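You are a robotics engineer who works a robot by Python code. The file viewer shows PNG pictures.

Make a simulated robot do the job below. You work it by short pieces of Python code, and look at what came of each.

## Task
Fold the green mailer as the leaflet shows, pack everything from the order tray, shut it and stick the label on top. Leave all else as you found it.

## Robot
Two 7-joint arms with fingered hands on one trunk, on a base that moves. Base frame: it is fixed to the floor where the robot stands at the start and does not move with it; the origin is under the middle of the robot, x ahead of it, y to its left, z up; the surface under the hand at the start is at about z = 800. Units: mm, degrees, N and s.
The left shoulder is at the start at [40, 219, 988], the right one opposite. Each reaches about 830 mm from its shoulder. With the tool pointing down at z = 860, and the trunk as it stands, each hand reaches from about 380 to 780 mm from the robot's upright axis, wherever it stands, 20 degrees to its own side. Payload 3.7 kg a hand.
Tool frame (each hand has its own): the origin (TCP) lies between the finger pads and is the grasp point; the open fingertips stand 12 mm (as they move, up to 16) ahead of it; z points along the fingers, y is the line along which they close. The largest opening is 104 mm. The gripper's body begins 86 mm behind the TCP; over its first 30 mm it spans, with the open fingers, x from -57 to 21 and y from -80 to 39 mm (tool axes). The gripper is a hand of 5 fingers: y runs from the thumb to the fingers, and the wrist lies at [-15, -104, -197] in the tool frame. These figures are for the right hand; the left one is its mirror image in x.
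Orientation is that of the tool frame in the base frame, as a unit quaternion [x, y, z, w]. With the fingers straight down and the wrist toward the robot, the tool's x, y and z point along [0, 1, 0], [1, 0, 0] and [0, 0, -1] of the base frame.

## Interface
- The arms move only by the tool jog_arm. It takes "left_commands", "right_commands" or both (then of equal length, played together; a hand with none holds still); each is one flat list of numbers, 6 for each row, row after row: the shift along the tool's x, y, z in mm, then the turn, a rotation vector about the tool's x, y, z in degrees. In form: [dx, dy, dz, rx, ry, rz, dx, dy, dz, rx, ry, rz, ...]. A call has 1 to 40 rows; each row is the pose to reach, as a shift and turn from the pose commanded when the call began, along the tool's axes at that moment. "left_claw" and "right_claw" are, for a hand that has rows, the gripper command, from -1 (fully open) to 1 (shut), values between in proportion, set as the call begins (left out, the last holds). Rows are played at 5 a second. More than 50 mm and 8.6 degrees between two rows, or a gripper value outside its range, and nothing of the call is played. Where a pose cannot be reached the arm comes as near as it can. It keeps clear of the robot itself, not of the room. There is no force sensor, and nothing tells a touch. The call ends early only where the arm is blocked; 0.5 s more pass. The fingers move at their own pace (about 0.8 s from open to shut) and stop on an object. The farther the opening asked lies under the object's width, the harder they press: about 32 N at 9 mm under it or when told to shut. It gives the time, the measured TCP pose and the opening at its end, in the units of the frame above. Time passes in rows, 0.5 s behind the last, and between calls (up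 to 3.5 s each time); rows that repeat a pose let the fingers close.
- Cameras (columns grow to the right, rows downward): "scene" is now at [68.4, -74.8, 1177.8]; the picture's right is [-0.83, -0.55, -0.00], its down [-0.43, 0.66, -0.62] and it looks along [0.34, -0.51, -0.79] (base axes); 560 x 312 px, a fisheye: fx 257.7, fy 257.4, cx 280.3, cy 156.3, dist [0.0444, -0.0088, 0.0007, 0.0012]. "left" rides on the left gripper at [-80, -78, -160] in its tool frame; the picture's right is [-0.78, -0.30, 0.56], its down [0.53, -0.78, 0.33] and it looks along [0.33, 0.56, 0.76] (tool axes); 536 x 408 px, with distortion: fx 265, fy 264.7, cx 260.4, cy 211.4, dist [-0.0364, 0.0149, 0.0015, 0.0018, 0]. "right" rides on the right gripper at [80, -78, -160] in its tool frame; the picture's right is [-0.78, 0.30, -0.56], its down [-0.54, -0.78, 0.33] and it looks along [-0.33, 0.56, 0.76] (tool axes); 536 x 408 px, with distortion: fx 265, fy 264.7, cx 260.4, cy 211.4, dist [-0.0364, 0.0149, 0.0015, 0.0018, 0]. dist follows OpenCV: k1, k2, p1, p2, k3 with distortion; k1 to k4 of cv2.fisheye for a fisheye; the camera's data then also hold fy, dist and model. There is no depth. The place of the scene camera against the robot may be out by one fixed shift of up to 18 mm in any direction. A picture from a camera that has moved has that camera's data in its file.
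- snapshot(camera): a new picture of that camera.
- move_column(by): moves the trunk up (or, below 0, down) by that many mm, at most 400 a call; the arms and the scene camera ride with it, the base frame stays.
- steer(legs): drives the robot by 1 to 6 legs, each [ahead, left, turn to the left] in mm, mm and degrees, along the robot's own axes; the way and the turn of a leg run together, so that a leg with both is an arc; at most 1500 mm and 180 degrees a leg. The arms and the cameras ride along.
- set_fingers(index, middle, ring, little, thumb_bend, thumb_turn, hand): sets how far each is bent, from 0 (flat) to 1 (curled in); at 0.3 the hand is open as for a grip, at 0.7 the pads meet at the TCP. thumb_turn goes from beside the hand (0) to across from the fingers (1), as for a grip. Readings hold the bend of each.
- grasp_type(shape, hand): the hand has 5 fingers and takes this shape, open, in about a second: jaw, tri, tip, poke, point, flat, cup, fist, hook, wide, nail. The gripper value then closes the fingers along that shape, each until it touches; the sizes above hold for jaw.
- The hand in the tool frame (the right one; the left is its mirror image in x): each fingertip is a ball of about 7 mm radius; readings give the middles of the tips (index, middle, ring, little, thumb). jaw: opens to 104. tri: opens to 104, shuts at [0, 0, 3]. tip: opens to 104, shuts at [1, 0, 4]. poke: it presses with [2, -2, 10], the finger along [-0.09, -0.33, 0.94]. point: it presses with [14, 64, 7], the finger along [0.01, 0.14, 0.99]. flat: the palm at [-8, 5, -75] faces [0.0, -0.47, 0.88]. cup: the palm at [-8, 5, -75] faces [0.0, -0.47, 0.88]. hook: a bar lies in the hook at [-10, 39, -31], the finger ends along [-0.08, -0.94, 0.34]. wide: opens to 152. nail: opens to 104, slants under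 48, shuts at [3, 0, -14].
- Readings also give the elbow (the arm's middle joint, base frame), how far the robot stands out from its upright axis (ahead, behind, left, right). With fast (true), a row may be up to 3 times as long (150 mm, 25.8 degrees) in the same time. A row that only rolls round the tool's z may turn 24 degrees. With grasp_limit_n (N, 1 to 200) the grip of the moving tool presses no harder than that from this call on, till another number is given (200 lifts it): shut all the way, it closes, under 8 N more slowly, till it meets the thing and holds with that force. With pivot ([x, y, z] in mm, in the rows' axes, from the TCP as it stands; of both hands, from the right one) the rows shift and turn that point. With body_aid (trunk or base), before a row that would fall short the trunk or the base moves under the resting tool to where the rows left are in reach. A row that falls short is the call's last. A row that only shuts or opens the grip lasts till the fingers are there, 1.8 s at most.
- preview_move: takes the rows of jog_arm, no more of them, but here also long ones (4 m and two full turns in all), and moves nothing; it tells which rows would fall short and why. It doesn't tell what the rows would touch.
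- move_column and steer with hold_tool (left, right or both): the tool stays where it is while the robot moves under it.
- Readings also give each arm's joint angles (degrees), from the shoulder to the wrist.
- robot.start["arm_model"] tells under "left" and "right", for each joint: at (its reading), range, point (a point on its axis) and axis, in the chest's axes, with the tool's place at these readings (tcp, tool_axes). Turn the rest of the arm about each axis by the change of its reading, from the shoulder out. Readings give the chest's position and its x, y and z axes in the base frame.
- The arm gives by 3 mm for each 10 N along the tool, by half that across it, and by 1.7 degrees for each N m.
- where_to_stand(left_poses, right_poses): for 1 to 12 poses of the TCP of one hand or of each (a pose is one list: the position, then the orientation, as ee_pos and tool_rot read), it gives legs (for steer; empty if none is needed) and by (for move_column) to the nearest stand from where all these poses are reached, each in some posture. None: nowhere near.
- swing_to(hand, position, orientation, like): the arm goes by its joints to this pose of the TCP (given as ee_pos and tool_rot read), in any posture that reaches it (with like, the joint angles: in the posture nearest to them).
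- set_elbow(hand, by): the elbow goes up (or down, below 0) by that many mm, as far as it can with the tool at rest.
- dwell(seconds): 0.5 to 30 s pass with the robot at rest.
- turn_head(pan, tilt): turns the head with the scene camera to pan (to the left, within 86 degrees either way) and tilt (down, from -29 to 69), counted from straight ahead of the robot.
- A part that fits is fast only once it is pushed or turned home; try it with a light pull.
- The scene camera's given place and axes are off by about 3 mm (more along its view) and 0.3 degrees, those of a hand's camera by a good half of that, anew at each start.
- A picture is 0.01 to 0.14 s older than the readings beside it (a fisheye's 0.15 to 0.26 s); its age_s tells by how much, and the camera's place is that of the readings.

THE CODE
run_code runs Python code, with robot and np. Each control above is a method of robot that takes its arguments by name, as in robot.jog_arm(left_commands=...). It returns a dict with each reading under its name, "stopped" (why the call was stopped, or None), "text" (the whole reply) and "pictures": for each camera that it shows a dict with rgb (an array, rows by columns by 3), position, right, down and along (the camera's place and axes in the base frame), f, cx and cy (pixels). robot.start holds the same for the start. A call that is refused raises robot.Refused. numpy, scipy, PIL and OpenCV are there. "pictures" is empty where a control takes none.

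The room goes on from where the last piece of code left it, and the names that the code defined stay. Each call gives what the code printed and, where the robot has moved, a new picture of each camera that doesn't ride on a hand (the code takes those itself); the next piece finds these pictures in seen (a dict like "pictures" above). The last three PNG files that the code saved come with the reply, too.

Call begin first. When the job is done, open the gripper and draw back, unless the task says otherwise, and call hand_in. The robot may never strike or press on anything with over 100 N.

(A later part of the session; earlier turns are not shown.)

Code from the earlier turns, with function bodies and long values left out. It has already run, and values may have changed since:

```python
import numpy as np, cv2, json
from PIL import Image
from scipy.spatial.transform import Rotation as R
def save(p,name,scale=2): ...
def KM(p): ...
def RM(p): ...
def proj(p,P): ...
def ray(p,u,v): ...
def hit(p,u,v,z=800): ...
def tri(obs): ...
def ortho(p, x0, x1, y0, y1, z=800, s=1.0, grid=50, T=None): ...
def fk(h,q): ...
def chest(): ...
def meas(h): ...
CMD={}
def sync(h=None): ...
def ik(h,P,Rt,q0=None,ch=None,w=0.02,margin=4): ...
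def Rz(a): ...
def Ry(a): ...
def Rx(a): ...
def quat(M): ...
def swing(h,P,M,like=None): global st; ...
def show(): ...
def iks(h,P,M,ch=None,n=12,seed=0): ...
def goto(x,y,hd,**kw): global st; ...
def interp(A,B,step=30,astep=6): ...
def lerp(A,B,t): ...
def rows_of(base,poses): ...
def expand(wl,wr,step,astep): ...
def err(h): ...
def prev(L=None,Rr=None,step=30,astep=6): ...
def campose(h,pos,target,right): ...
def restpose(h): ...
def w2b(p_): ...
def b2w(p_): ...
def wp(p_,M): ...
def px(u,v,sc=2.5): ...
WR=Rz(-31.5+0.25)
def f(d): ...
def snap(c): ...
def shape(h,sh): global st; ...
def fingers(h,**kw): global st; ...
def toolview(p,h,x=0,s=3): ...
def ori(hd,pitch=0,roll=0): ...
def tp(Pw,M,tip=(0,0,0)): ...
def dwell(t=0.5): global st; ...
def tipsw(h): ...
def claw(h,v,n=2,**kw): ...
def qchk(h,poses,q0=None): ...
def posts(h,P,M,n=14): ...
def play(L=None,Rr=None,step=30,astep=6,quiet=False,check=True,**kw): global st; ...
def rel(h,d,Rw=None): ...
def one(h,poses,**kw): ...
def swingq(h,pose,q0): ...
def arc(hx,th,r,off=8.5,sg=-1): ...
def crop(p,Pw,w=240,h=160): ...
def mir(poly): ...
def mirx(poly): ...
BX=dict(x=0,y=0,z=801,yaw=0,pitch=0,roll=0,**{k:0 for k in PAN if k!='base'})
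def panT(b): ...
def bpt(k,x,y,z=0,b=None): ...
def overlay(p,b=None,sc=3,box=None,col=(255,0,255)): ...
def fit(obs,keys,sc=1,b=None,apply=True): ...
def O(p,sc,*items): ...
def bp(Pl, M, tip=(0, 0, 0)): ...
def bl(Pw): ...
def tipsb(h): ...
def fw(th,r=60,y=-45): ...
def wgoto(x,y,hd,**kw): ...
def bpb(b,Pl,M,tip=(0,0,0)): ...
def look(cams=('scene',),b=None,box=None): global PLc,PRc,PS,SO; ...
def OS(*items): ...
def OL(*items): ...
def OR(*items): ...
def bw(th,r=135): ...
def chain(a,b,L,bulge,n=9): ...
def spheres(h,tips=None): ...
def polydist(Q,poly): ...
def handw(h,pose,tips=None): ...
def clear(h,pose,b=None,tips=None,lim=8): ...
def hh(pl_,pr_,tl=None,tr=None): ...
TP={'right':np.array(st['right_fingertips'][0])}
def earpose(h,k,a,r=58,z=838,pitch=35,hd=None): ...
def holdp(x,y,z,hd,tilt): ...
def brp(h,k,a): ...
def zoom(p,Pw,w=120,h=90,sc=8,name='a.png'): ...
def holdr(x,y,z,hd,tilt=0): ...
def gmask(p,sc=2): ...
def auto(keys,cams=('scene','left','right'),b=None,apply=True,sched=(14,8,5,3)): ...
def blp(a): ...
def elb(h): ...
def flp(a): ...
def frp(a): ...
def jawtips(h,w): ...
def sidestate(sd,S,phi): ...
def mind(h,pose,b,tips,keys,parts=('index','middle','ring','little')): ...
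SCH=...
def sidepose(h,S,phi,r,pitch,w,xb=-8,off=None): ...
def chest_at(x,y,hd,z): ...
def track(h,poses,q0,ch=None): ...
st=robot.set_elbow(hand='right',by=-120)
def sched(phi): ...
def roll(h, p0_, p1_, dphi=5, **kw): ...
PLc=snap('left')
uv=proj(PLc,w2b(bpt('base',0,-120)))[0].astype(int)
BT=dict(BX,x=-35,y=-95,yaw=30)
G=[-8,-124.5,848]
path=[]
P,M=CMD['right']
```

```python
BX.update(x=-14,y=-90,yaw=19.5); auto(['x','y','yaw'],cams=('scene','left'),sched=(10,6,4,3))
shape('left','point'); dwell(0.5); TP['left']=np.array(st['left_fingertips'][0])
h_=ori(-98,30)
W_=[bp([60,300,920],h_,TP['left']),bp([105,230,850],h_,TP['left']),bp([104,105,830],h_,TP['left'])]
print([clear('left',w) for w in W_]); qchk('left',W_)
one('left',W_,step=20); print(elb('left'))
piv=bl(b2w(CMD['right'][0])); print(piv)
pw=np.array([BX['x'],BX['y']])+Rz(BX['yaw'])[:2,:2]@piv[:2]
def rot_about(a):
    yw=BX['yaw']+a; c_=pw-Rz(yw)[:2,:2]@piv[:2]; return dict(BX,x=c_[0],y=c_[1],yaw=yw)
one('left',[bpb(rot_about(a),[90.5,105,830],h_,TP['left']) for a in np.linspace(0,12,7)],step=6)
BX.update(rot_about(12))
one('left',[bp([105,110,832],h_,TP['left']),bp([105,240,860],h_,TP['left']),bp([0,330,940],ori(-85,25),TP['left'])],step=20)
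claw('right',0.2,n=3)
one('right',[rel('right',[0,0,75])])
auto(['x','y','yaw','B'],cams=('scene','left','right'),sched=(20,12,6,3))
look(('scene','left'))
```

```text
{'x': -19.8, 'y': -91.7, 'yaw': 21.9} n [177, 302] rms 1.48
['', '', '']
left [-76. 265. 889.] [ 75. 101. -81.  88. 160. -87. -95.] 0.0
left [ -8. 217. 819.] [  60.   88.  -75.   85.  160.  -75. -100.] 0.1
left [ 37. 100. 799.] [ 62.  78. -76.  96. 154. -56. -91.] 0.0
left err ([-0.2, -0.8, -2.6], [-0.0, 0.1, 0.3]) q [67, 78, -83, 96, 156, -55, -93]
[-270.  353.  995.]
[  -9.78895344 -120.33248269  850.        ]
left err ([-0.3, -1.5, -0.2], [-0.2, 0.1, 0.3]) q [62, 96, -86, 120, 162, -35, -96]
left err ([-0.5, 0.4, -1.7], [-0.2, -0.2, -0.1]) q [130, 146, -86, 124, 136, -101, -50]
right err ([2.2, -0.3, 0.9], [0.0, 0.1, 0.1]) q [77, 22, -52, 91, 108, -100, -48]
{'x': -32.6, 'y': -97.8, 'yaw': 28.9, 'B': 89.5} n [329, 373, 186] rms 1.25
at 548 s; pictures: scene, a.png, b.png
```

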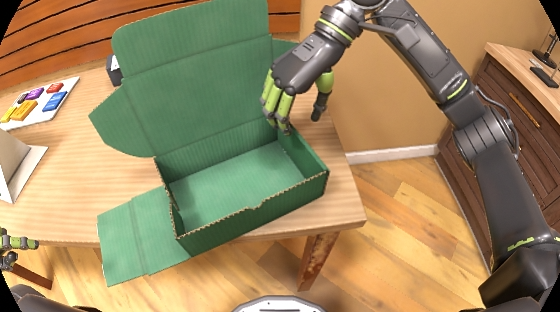

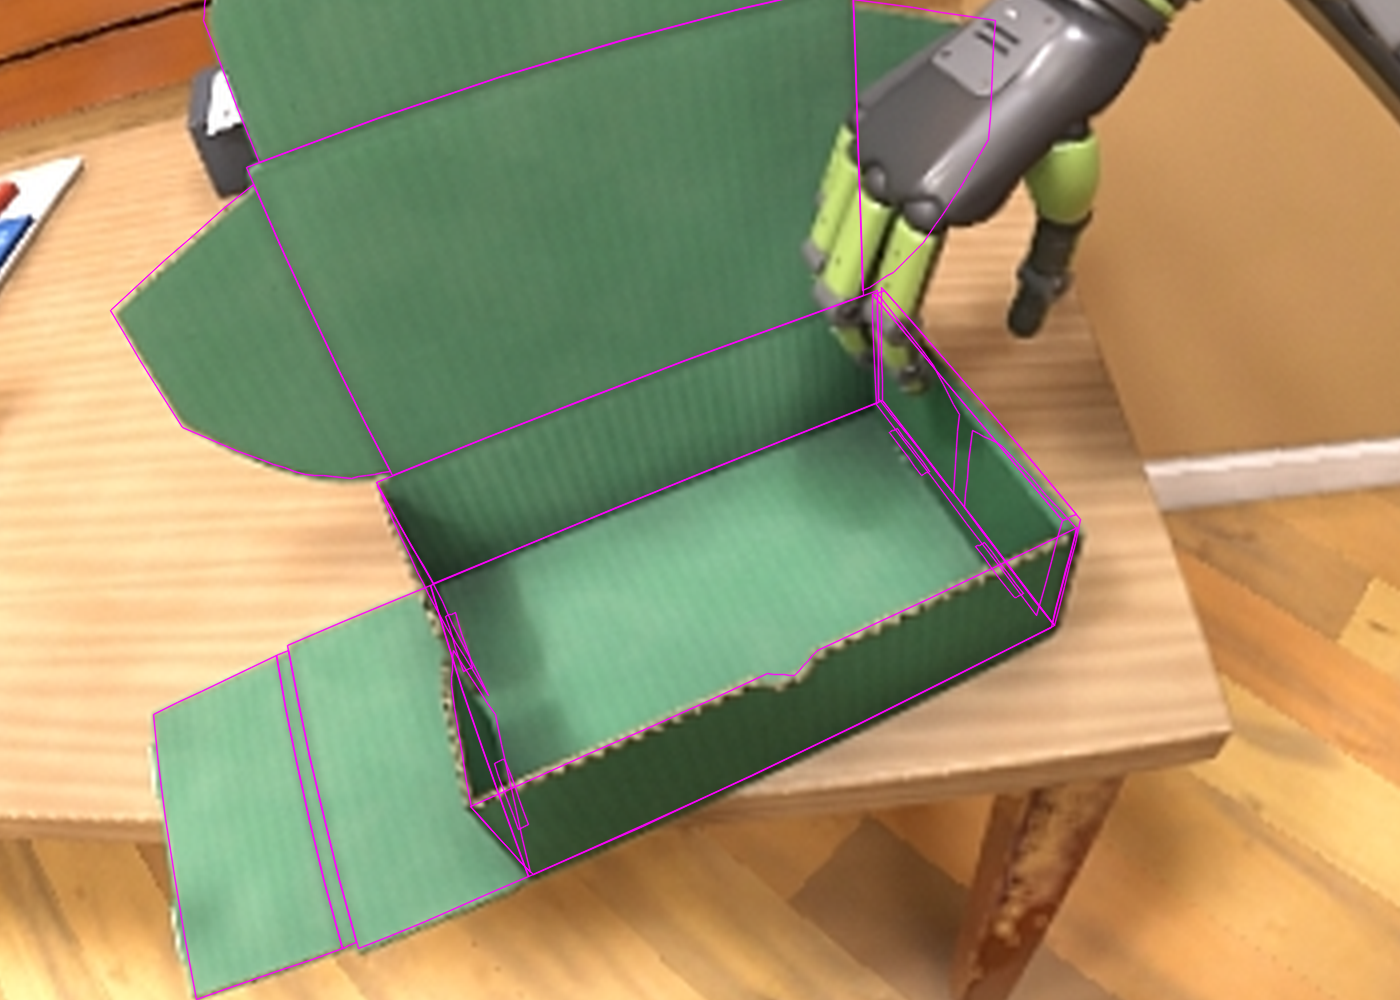

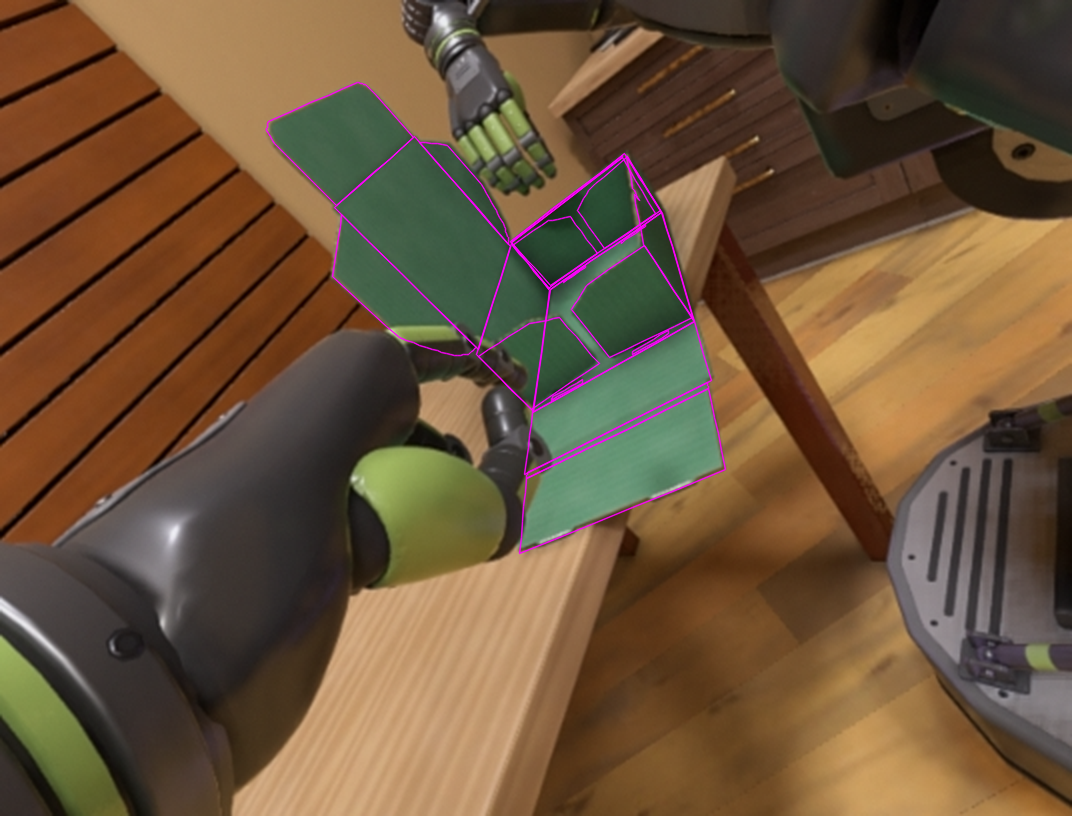

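```python
one('right',[bp([-30,-200,980],ori(85,5)),tp([-80,-520,1000],ori(60,15))])
shape('left','jaw')
one('left',[tp([-150,180,1010],ori(-50,20))])
wgoto(-420,-255,25)
show()
st=robot.turn_head(pan=0,tilt=52)
P=bp([-130,330,960],ori(-85,40))
print(b2w(P[0])); posts('left',*P)
PP=[sidepose('left',*a,xb=-40)[0] for a in SCH[::3]]
o=track('left',PP,[23,37,-16,57,133,-104,-102]); print(o)
print(track('right',[holdr(0,-40,807,78)],[65,53,-64,124,85,-66,-7]))
```

```text
right err ([1.8, -0.2, -0.5], [-0.3, -0.2, -0.0]) q [61, 108, -40, 114, 146, -70, -50]
left err ([-1.9, -0.6, -0.4], [-0.3, -0.1, -0.1]) q [123, 117, -78, 125, 135, -83, -28]
base [-212.7, -332.8, -5.9] None
W [-415. -249.    0.] 25.4
left [55.8, -10.5, 1009.1] [0.942, 0.287, 0.052, 0.169] w 101.5 q [123.4, 117.2, -78.1, 125.1, 135.1, -83.1, -27.5] elb [-233.4, 182.6, 954.3]
right [55.4, -711.2, 999.5] [0.306, 0.943, 0.123, 0.042] w 40.4 q [60.7, 108.2, -40.3, 113.8, 145.8, -70.2, -49.8] elb [-302.7, -851.4, 1079.3]
t 557.2 base [-212.7, -332.8, -5.9] chest [-219.3, -332.5, 1021.7] stopped None
[-305.89357498  128.27658409  960.        ]
left 27 [ 51. 113. -59. 117.   0.  72.  82.] elbow [-676.  201. 1098.]
left 27 [ 34. 119. -50. 117.   8.  73.  72.] elbow [-661.  195. 1143.]
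left 27 [ 66. 111. -69. 117.  -6.  72.  89.] elbow [-682.  204. 1066.]
left 26 [-25.  62.  51. 118. -33.  85. 124.] elbow [-640.  207.  895.]
left 26 [-14.  58.  47. 118. -37.  89. 130.] elbow [-618.  204.  867.]
left 24 [-11.  56.  46. 118. -38.  91. 132.] elbow [-608.  203.  857.]
[([4, 43, -4, 75, 140, -95, -99], 0.1), ([2, 50, 2, 97, 146, -81, -83], 0.0), ([10, 47, -6, 111, 139, -65, -71], 0.0), ([16, 47, -13, 115, 131, -59, -65], 0.0), ([30, 49, -24, 119, 114, -59, -46], 0.1), ([47, 46, -37, 121, 96, -74, -26], 0.1), ([55, 43, -44, 121, 90, -85, -19], 0.0)]
[([68, 42, -65, 110, 89, -69, -20], 0.0)]
at 558 s; pictures: scene
```

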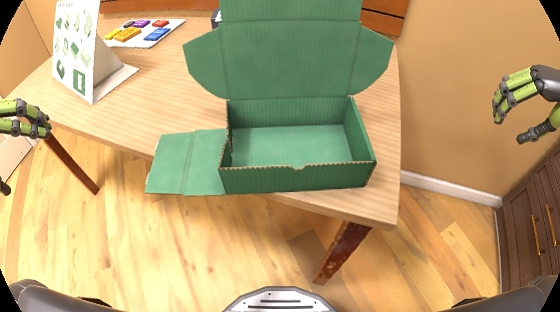

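```python
P=bp([-60,370,930],ori(-90,50))
q,e=ik('left',*P,q0=[5,60,0,90,140,-90,-90],w=0.1); print(q.round(),e,b2w(P[0]))
swingq('left',P,q); print(elb('left'))
one('right',[bp([-40,-230,990],ori(78,5)),holdr(-3,-35,940,78)],right_claw=-0.55)
auto(['x','y','yaw','B'],cams=('scene','left','right'))
print(clear('right',holdr(0,-35,807,78)))
one('right',[holdr(0,-35,830,78)]); one('right',[holdr(0,-35,807,78)],step=10)
look(('scene','right'))
```

```text
[ -2.  66.  20.  93. 153. -93. -73.] 0.1889808021215087 [-263.94235342  197.12493199  930.        ]
left swung ([-0.5, -0.9, 1.0], [0.1, -0.2, 0.0]) [-6, 69, 20, 93, 156, -92, -76]
[-595.  234.  915.]
right err ([0.4, -1.1, -0.1], [-0.2, -0.1, -0.1]) q [76, 34, -49, 107, 95, -89, -11]
{'x': -33.3, 'y': -99.0, 'yaw': 28.8, 'B': 89.0} n [319, 404, 251] rms 1.16
base/indexT:-7 base/middleT:-6 base/thumbT:-5 table/indexT:-4 table/middleT:-4 base/ringT:-3 table/thumbT:-3 table/ringT:-1 base/middle:3 base/index:3 base/thumb:6 base/ring:7
right err ([0.2, -1.8, 0.7], [-0.2, -0.1, -0.0]) q [63, 38, -54, 111, 86, -79, -17]
right err ([-0.3, -0.8, 7.7], [0.3, -0.7, 0.1]) q [60, 38, -55, 111, 84, -76, -18]
at 569 s; pictures: scene, a.png, b.png
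```

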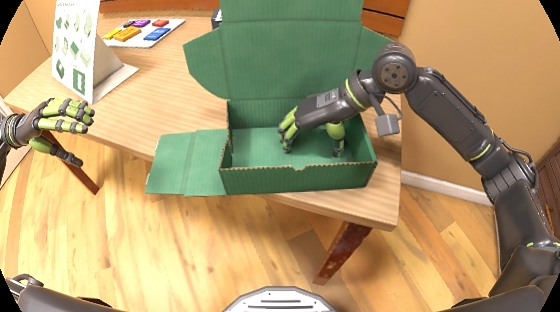

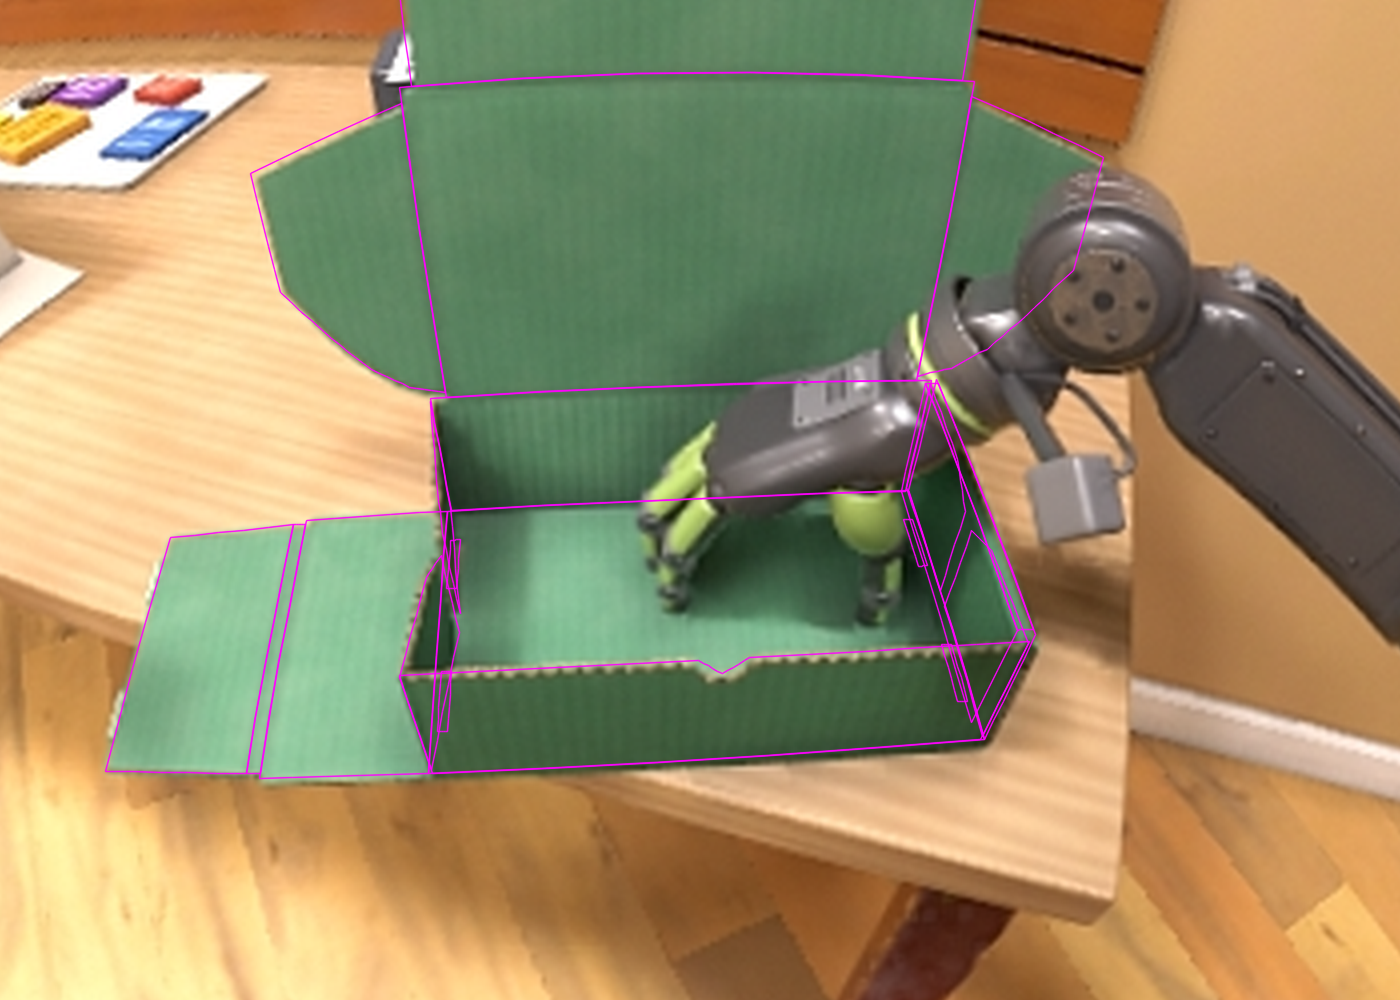

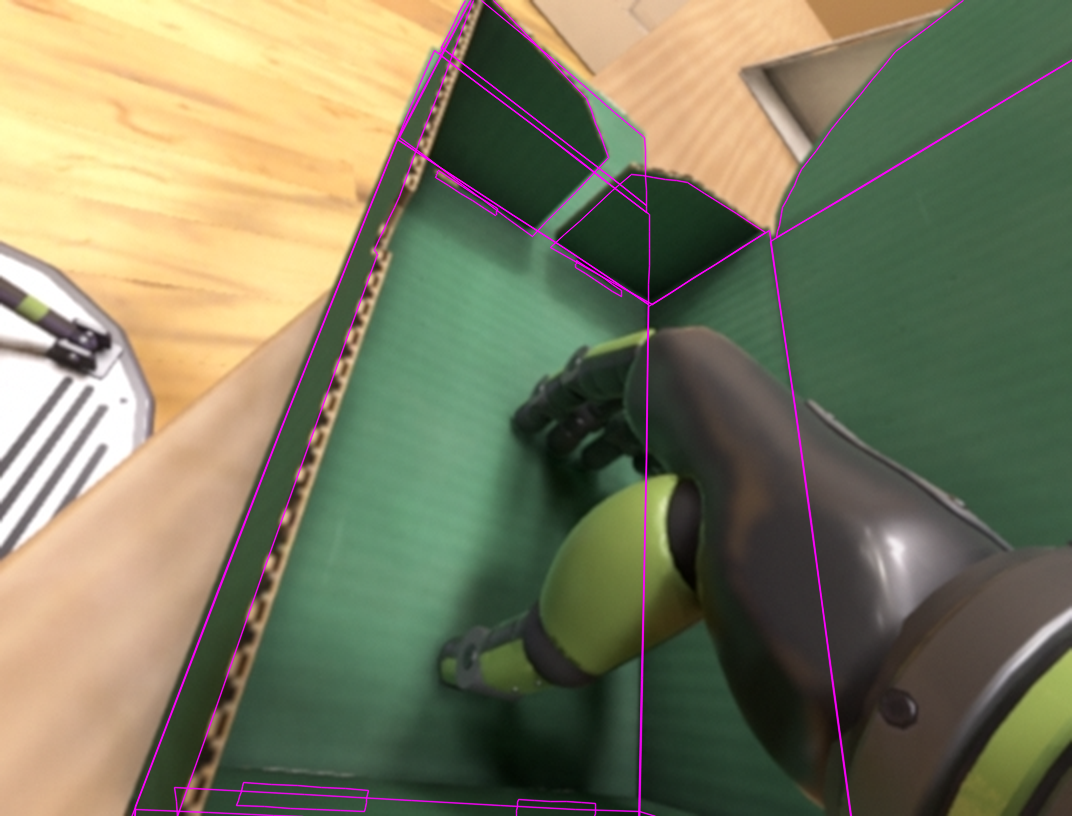

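```python
BX.update(FL=95,BL=94)
def lp(S): return sidepose('left',S,0,45,58,104,xb=float(np.interp(S,[0,20,70],[-52,-48,-8])))
P0=lp(0)[0]; Y=WR@Rz(BX['yaw'])
A0=(P0[0]+Y@np.array([-60,90,80]),P0[1]);A1=(P0[0]+Y@np.array([-60,70,-22]),P0[1]); A2=(P0[0]+Y@np.array([0,5,-22]),P0[1])
def edge_gap(h,pose):
    Q,r_,nm=handw(h,pose); m=(Q[:,2]-r_<803); g=(-136-Q[:,1]*0.123-Q[:,0]-r_)[m]; return round(g.min()) if m.any() else None
print([(clear('left',w),edge_gap('left',w)) for w in(A0,A1,A2)],[edge_gap('left',lp(S)[0]) for S in range(0,70,10)])
one('left',[A0,A1,A2],step=20)
one('left',[lp(S)[0] for S in range(0,61,4)],step=10)
look(('scene','right'),sidestate('L',60,0))
```

```text
[('', 147), ('', 100), ('', 19)] [17, 16, 46, 57, 45, 31, None]
left err ([-0.4, -1.2, -0.2], [-0.1, -0.0, -0.2]) q [2, 39, 2, 74, 133, -99, -99]
left err ([-1.0, 0.1, 0.7], [-0.3, 0.0, 0.1]) q [10, 45, 2, 98, 138, -80, -73]
at 581 s; pictures: scene, a.png, b.png
```

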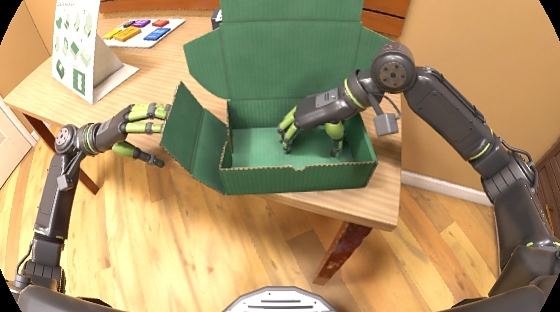

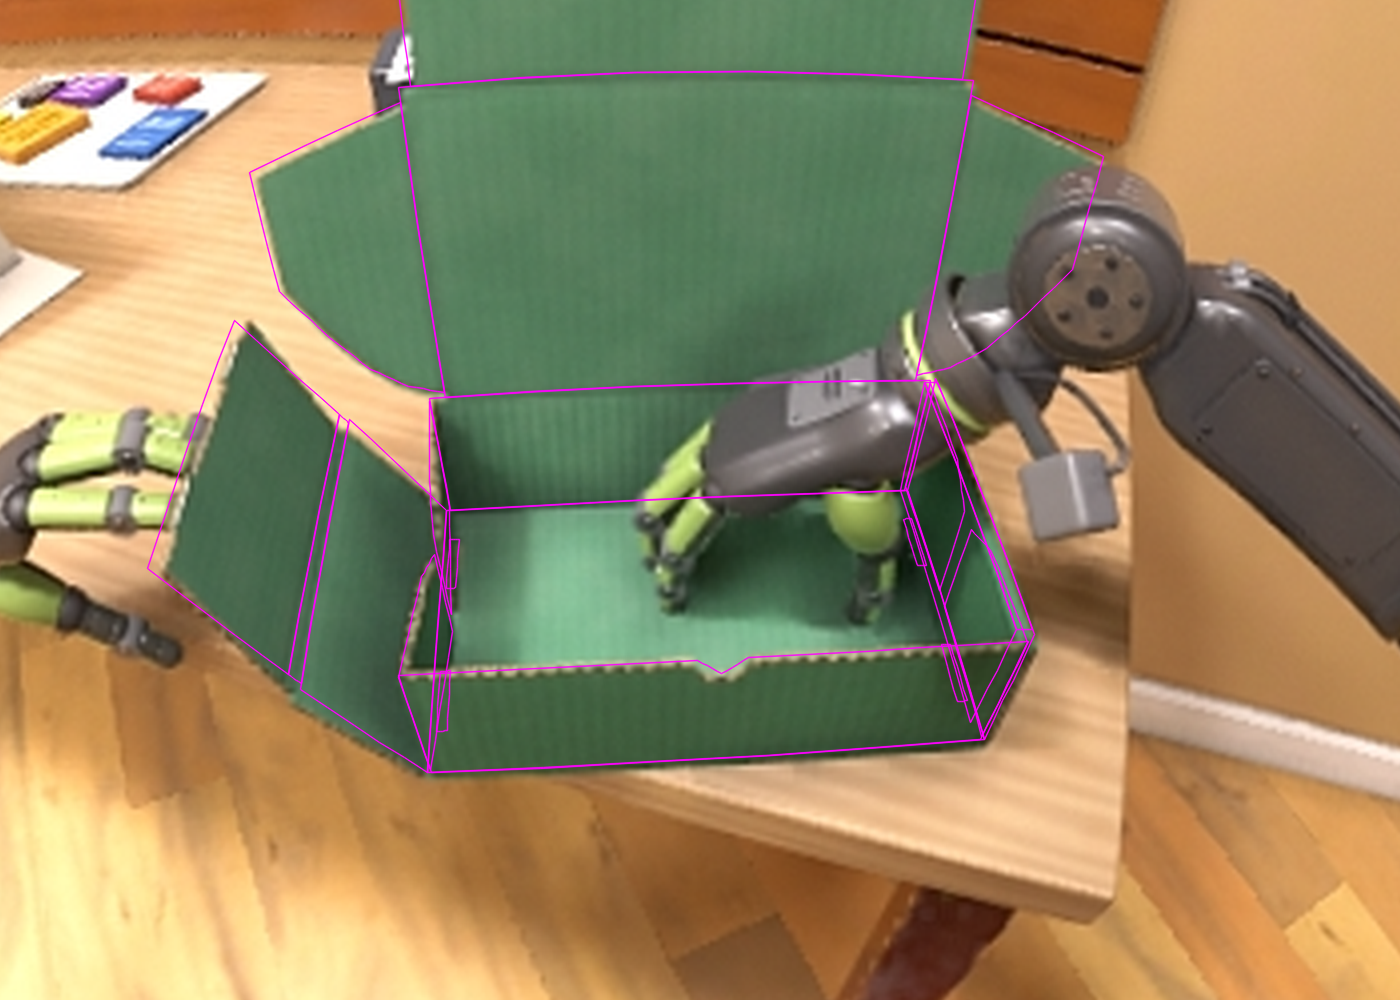

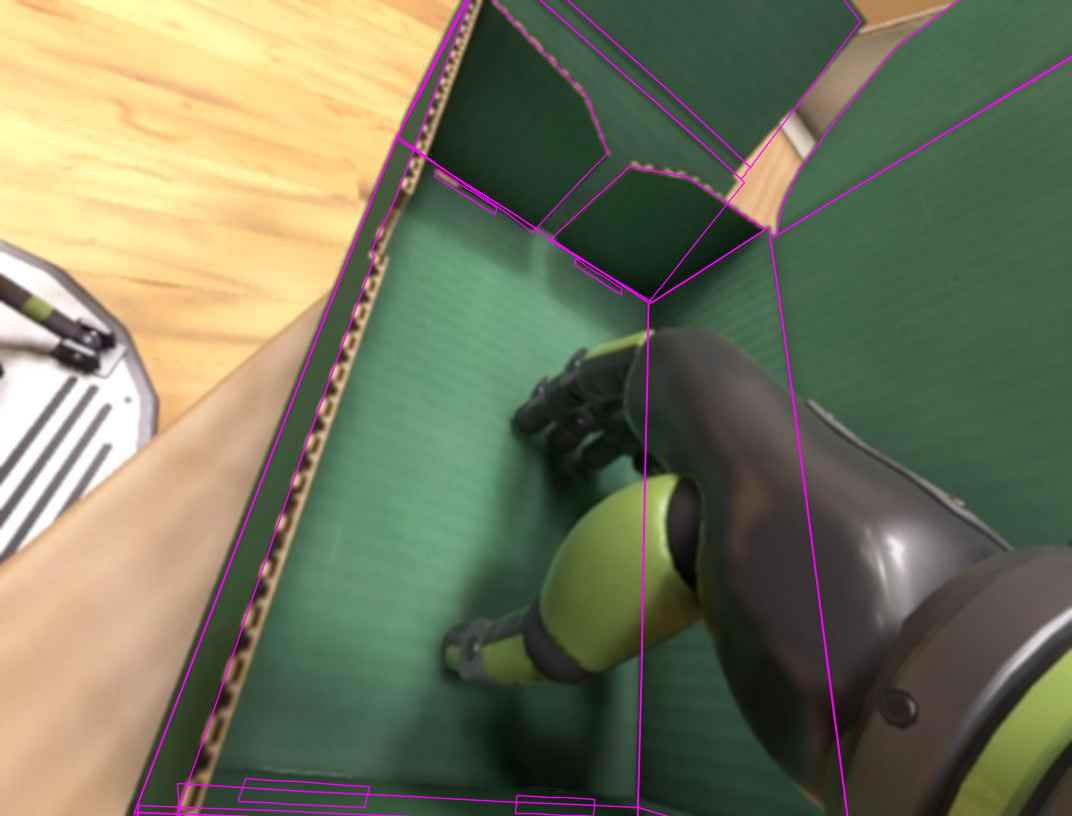

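```python
one('left',[lp(S)[0] for S in range(63,91,3)],step=10)
roll('left',0,120)
look(('scene','right'),sidestate('L',90,115))
```

```text
left err ([0.5, -0.2, -0.2], [-0.1, -0.1, -0.0]) q [17, 42, -6, 105, 133, -70, -67]
15 ([0.9, 0.6, 0.3], [-0.3, 0.1, -0.1]) 101.5 [[3.8, 124.9, 934.8], [-7.1, 187.6, 836.0]]
30 ([-0.6, -0.7, 0.6], [-0.3, -0.2, 0.1]) 101.5 [[1.9, 108.5, 935.5], [-8.4, 175.9, 837.5]]
45 ([0.2, 1.2, 0.9], [-0.5, -0.1, 0.0]) 101.5 [[2.6, 98.4, 930.5], [-7.7, 169.0, 834.8]]
60 ([-0.7, -0.1, -0.0], [-0.5, 0.1, -0.0]) 91.3 [[2.6, 87.6, 919.9], [-9.2, 152.9, 835.7]]
75 ([0.3, 0.4, -1.5], [-0.2, -0.1, -0.1]) 80.4 [[3.1, 79.2, 907.7], [-7.4, 147.8, 836.8]]
90 ([0.6, -0.1, 0.2], [-0.4, -0.2, 0.2]) 68.4 [[3.4, 74.5, 896.6], [-6.8, 140.8, 845.3]]
105 ([0.1, 1.8, -0.3], [-0.0, -0.0, 0.1]) 57.9 [[3.1, 76.0, 881.0], [-8.4, 139.6, 845.9]]
120 ([0.2, 0.3, -0.1], [-0.1, -0.0, -0.0]) 50.5 [[3.8, 75.8, 869.3], [-6.8, 138.4, 844.8]]
at 592 s; pictures: scene, a.png, b.png
```

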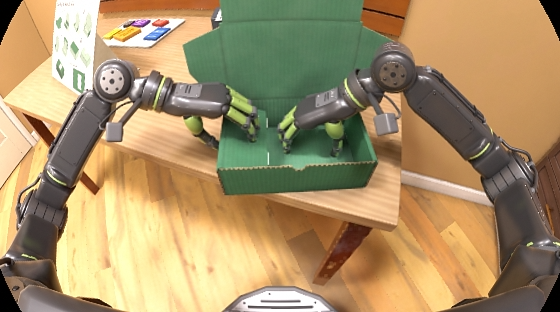

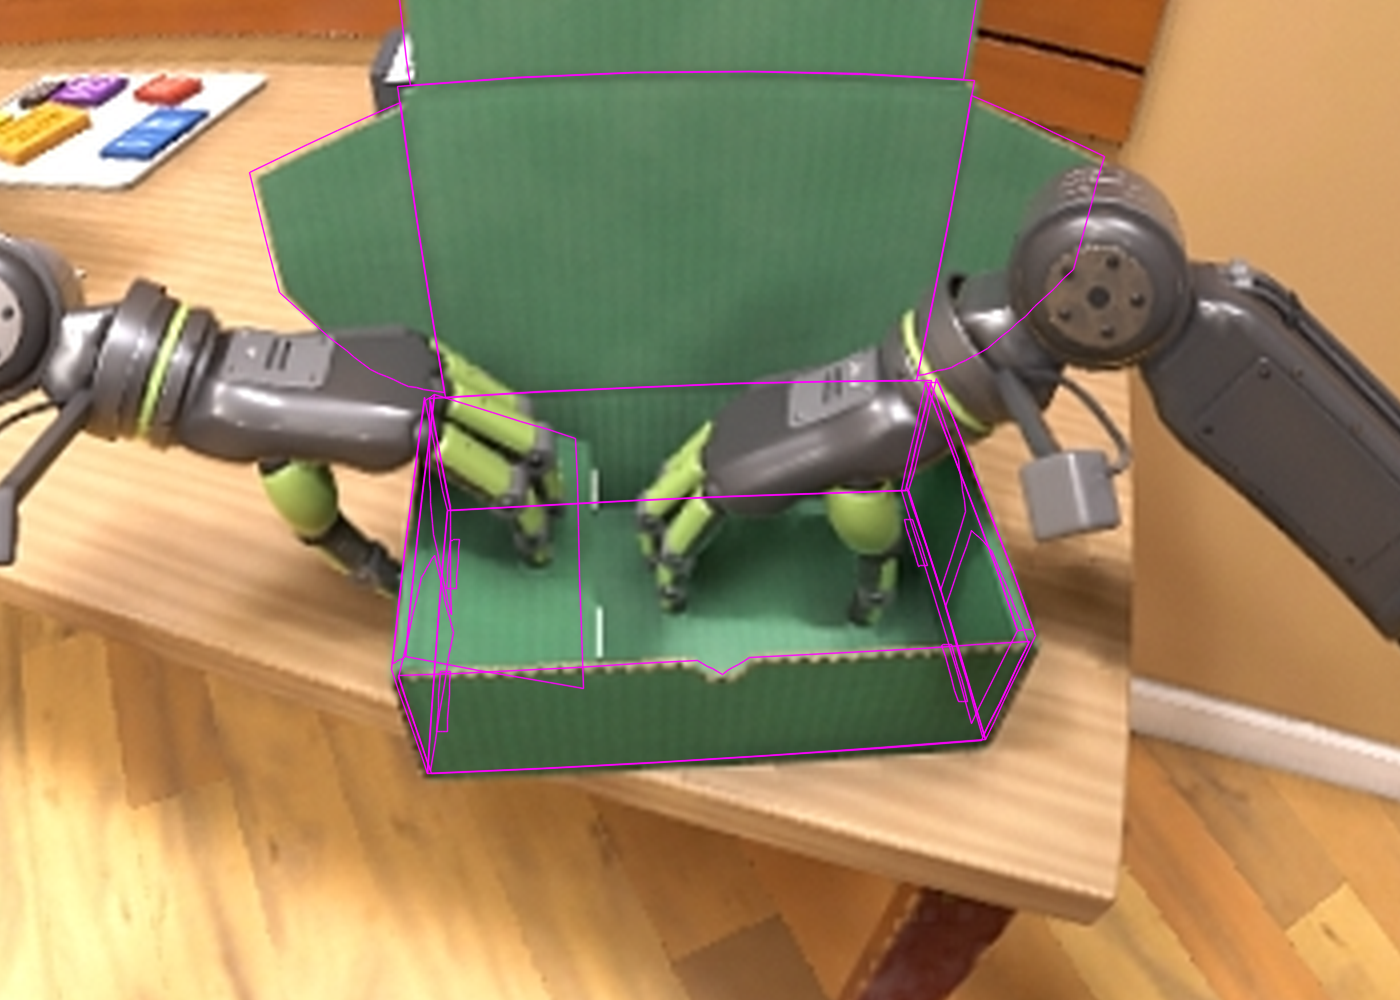

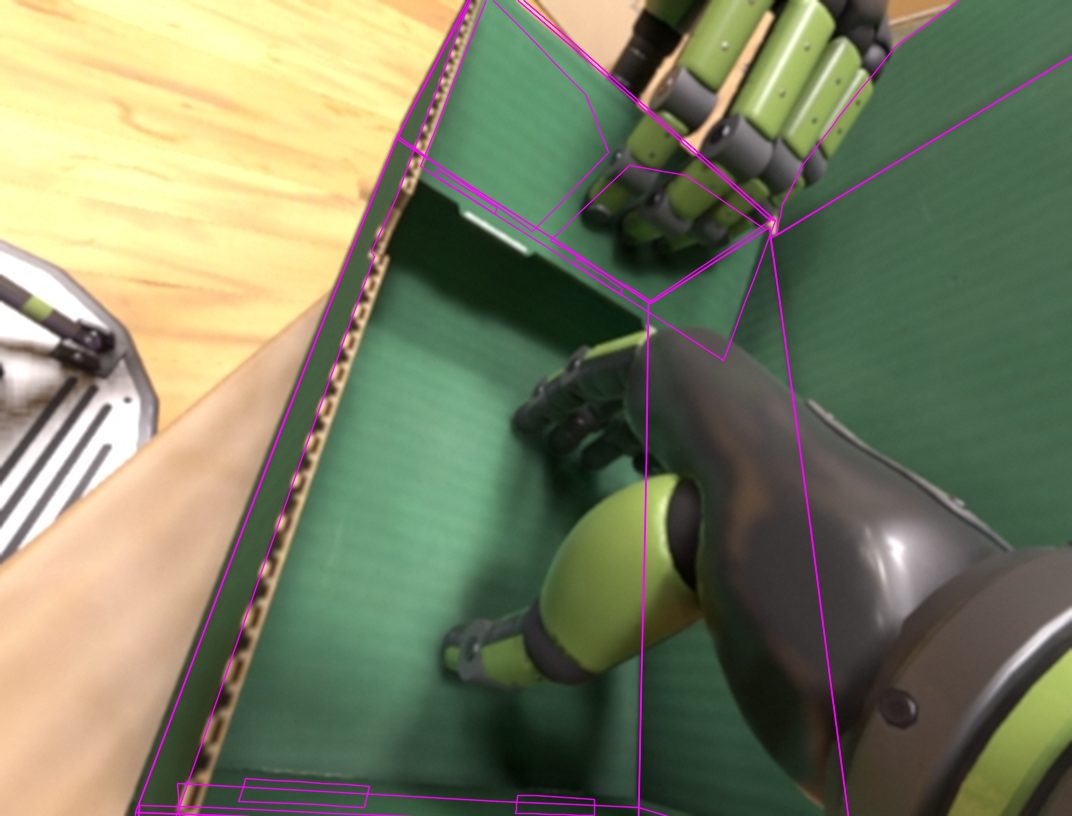

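```python
roll('left',120,165)
one('left',[bp([-6,119,836],ori(-90,0))],step=3,quiet=True)
one('left',[bp([-6,121,834],ori(-90,0))]*6,step=1.5,left_claw=1); print(st['left_width'],tipsb('left')[[0,1,2,4]])
claw('left',0.15,n=4)
one('left',[bp([-9,119,820],ori(-90,0))],step=4)
one('left',[bp([-9,120.5,820],ori(-90,0))]*6,left_claw=1); print(st['left_width'],tipsb('left')[[0,1,2,4]])
one('left',[bp([-9,126,820],ori(-90,0))]*4,step=1.5); print(st['left_width'],tipsb('left')[[0,1,2,4]])
save(snap('right'),'a.png',2)
```

```text
135 ([0.2, 0.1, 1.5], [-0.3, -0.2, 0.0]) 45.9 [[3.1, 81.0, 859.3], [-7.5, 137.9, 845.2]]
150 ([0.3, -0.5, 2.6], [-0.2, -0.0, 0.0]) 38.8 [[3.1, 86.6, 850.9], [-7.8, 137.8, 845.3]]
165 ([0.9, 0.5, 1.6], [0.3, -0.0, 0.0]) 29.0 [[3.8, 100.1, 842.1], [-7.3, 136.5, 840.8]]
left err ([-0.3, 0.5, 3.7], [-0.3, -0.2, -0.1]) q [57, 41, -45, 114, 90, -85, -24]
20.9 [[-13.5 104.2 834.8]
 [  3.7 104.9 836. ]
 [ 20.1 103.8 837.3]
 [ -7.  136.9 835.1]]
left err ([0.5, -1.2, 0.2], [-0.0, -0.1, -0.1]) q [55, 41, -46, 114, 88, -83, -24]
left err ([0.5, 2.1, -0.2], [0.1, -0.1, 0.0]) q [55, 41, -46, 114, 88, -83, -25]
28.8 [[-13.5 100.3 816.6]
 [  2.2  99.3 818. ]
 [ 19.7 100.6 820.2]
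 [ -9.7 135.6 819.1]]
left err ([0.0, -1.8, -1.2], [-0.0, -0.1, -0.2]) q [55, 42, -46, 114, 89, -83, -26]
13.8 [[-17.1 108.3 815.2]
 [  1.7 108.1 815.8]
 [ 18.6 108.4 818.5]
 [-10.9 127.4 819.4]]
at 605 s; pictures: scene, a.png
```

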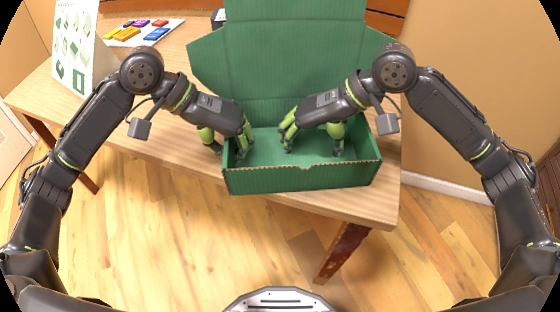

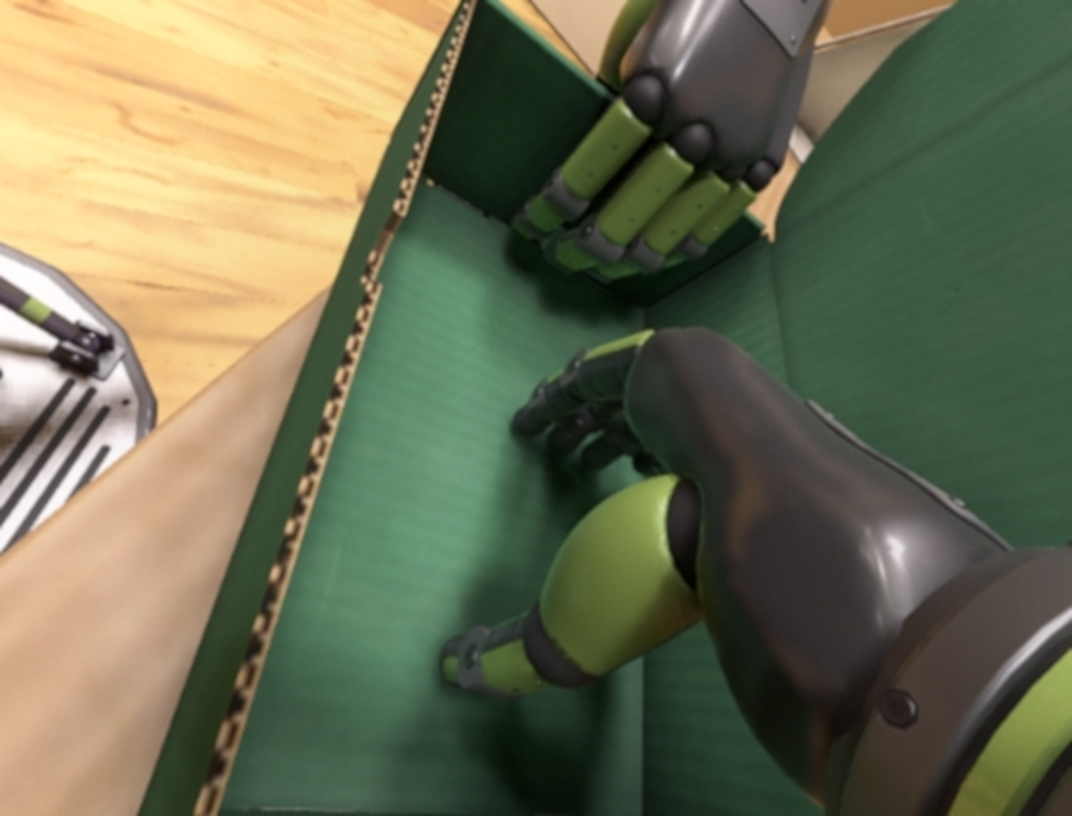

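```python
claw('left',0.15,n=4)
one('left',[bp([-9,118,905],ori(-90,0))],step=15)
PRc=snap('right'); save(PRc['rgb'][40:200,180:380],'a.png',6)
BX.update(sidestate('L',90,180)); BX.update(FL=90,BL=90,x=BX['x']+4,y=BX['y']-8)
play([bp([-20,230,970],ori(-85,10))],[holdr(0,-40,900,78),bp([-30,-60,950],ori(78,0))])
auto(['x','y','yaw','B','F'],cams=('scene','left','right'))
save(overlay(snap('right'),sc=2),'b.png',1); zoom(snap('scene'),[-30,-100,860],220,170,5,'c.png')
```

```text
left err ([0.2, -0.2, 0.3], [-0.0, -0.1, -0.1]) q [66, 38, -43, 112, 96, -91, -18]
left err ([2.7, 0.8, -1.2], [-0.1, -0.0, -0.0]) q [61, 56, -25, 112, 113, -91, -25]
right err ([0.6, -2.3, -1.6], [-0.1, -0.1, 0.1]) q [75, 40, -45, 113, 100, -90, -10]
{'x': -28.6, 'y': -106.5, 'yaw': 29.5, 'B': 89.0, 'F': 121.5} n [279, 260, 258] rms 1.17
at 610 s; pictures: scene, a.png, b.png, c.png
```

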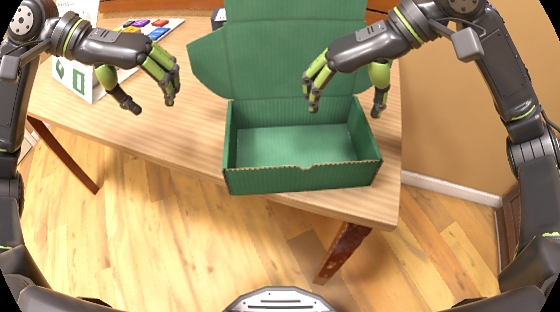

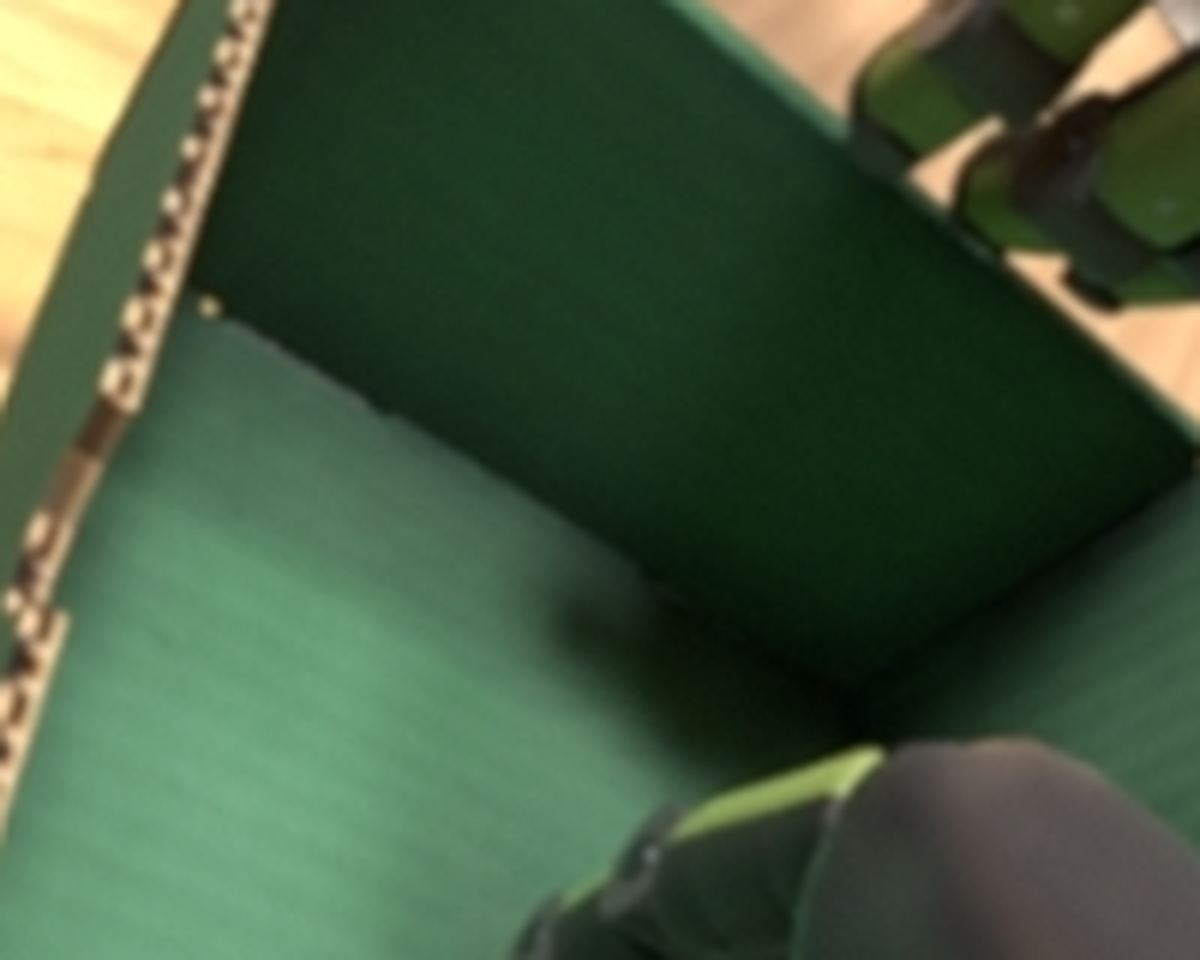

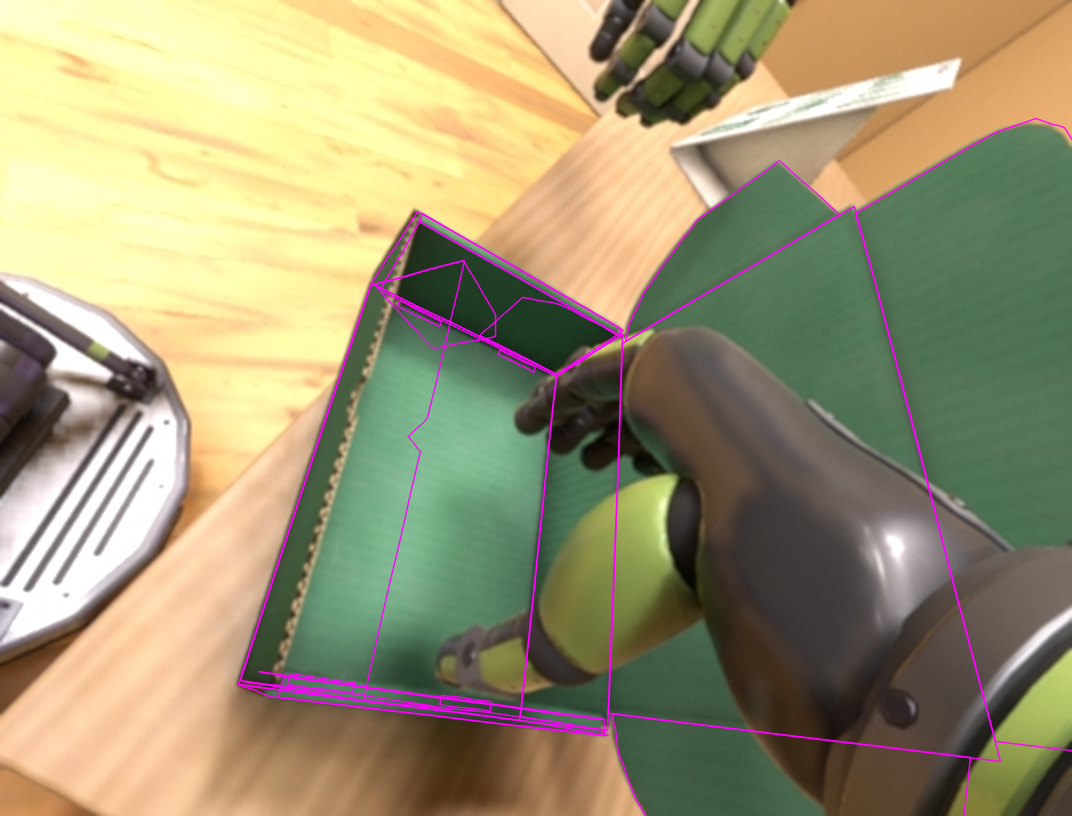

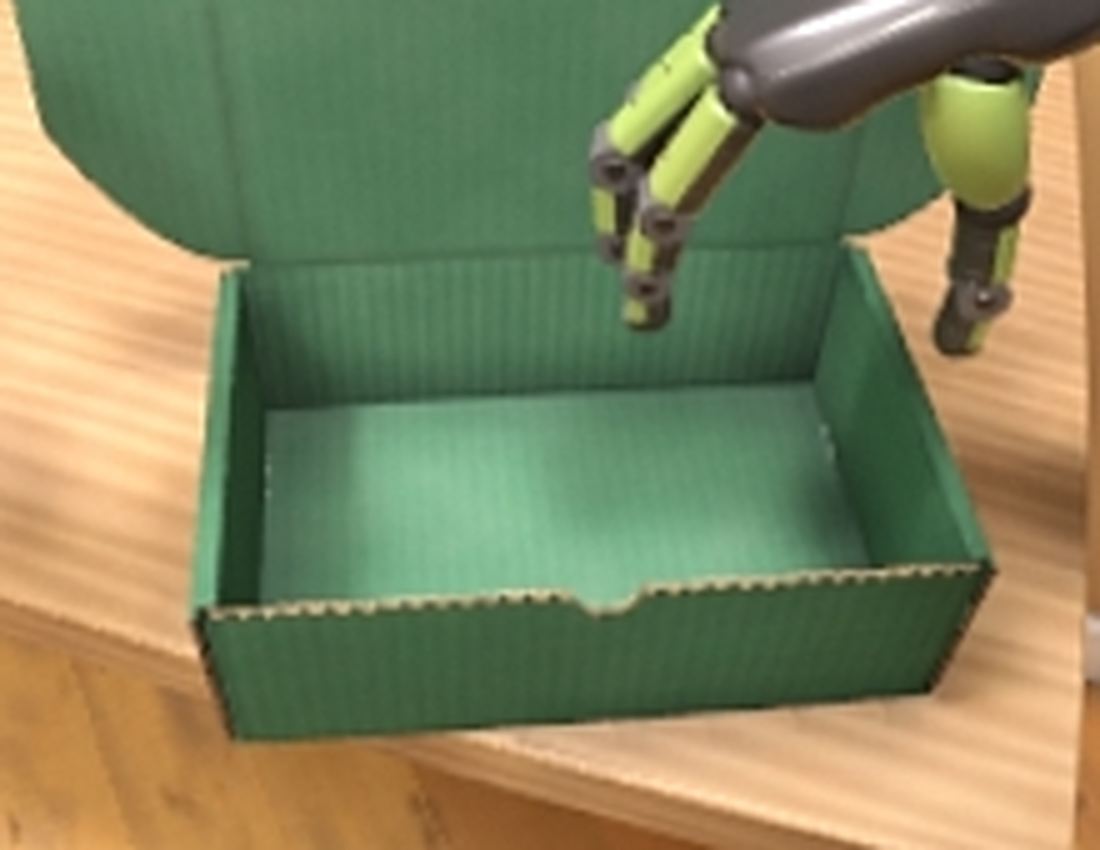

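```python
BX['F']=89
c,C=chest(); base=np.array([*st['robot x, y, heading'][:2],0])
pos=base+C@np.array([330,520,930]); tgt=base+C@np.array([60,0,760])
for ang in range(0,360,45):
    d=(tgt-pos)/np.linalg.norm(tgt-pos); r0=np.cross(d,[0,0,1]); rt=R.from_rotvec(d*np.radians(ang)).apply(r0)
    P,M=campose('left',pos,tgt,rt); q,e=ik('left',P,M); print(ang,b2w(P).round(),q.round(),round(e,1))
```

```text
0 [-347.  190.  841.] [ 101.   73. -129.   85.  160. -111.  -88.] 28.4
45 [-320.  187.  849.] [ 119.   68. -143.   88.  158. -111. -132.] 6.8
90 [-306.  179.  872.] [ 108.   83. -111.   98.  146. -111. -158.] 0.3
135 [-314.  172.  898.] [ -15.   69.   37.  113.  136. -111. -168.] 38.9
180 [-339.  169.  912.] [  -7.   47.   54.  125.  137. -111. -168.] 119.6
225 [-366.  172.  904.] [  92.  104. -112.   97.  160.  -99.   53.] 0.1
270 [-379.  180.  881.] [ -25.   76.    8.   86.  160. -111.   13.] 0.7
315 [-371.  187.  854.] [  29.   81.  -51.   84.  160. -111.  -36.] 29.1
at 610 s; pictures: none, as the robot has not moved
```

```python
def rpose(p_,M):
    C=Rz(st['robot x, y, heading'][2]); return (np.array([*st['robot x, y, heading'][:2],0])+C@np.array(p_,float),C@M)
for hd in(-120,-135,-150):
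    P=rpose([170,430,880],ori(hd,30)); q,e=ik('left',*P); print(hd,q.round(),round(e,1))
P=rpose([200,400,900],ori(-130,25))
prev([rpose([330,400,980],ori(-100,15)),P])
```

```text
-120 [  19.  111.  -45.   96.  158. -111. -132.] 0.1
-135 [  -9.  119.  -28.   97.  157. -111. -149.] 0.1
-150 [ -20.  125.  -19.  100.  152. -111. -158.] 0.1
left hand would fall short: row 11, 12, 13, 14 (row 11: joint 6 at its end (1 is at the shoulder); short by 5.0 mm and 1.0 degrees; another posture of the arm reaches the last pose; with body_aid the robot looks for a place from which the rows are in reach)
left fingertips at the last pose, as now bent (base frame): [[4.0, 29.0, 909.0], [16.0, 17.0, 909.0], [28.0, 6.0, 912.0], [41.0, -4.0, 924.0], [47.0, 62.0, 885.0]]
at 610 s; pictures: scene
```

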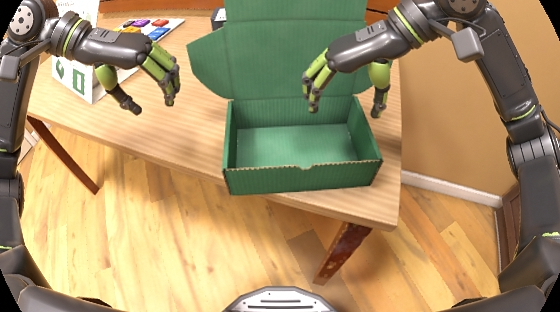

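```python
one('left',[rpose([330,380,980],ori(-100,15)),rpose([230,330,920],ori(-125,32))])
pt=snap('left'); 
im=np.array(Image.fromarray(pt['rgb']).resize((1072,816),Image.LANCZOS))
for z in(600,700,770,800,900):
    for x in(0,50,100,150,200,250):
        u,v=(proj(pt,rpose([x,0,z],np.eye(3))[0])[0]*2).astype(int); cv2.circle(im,(int(u),int(v)),3,(255,0,0) if z in(770,800) else (0,0,255),-1)
        if z==800: cv2.putText(im,str(x),(int(u)+4,int(v)),0,0.45,(255,255,0),1)
save(im,'a.png',1.3)
```

```text
left err ([-0.1, -0.6, -0.3], [-0.2, 0.2, -0.2]) q [28, 86, -23, 103, 158, -111, -92]
at 614 s; pictures: scene, a.png
```

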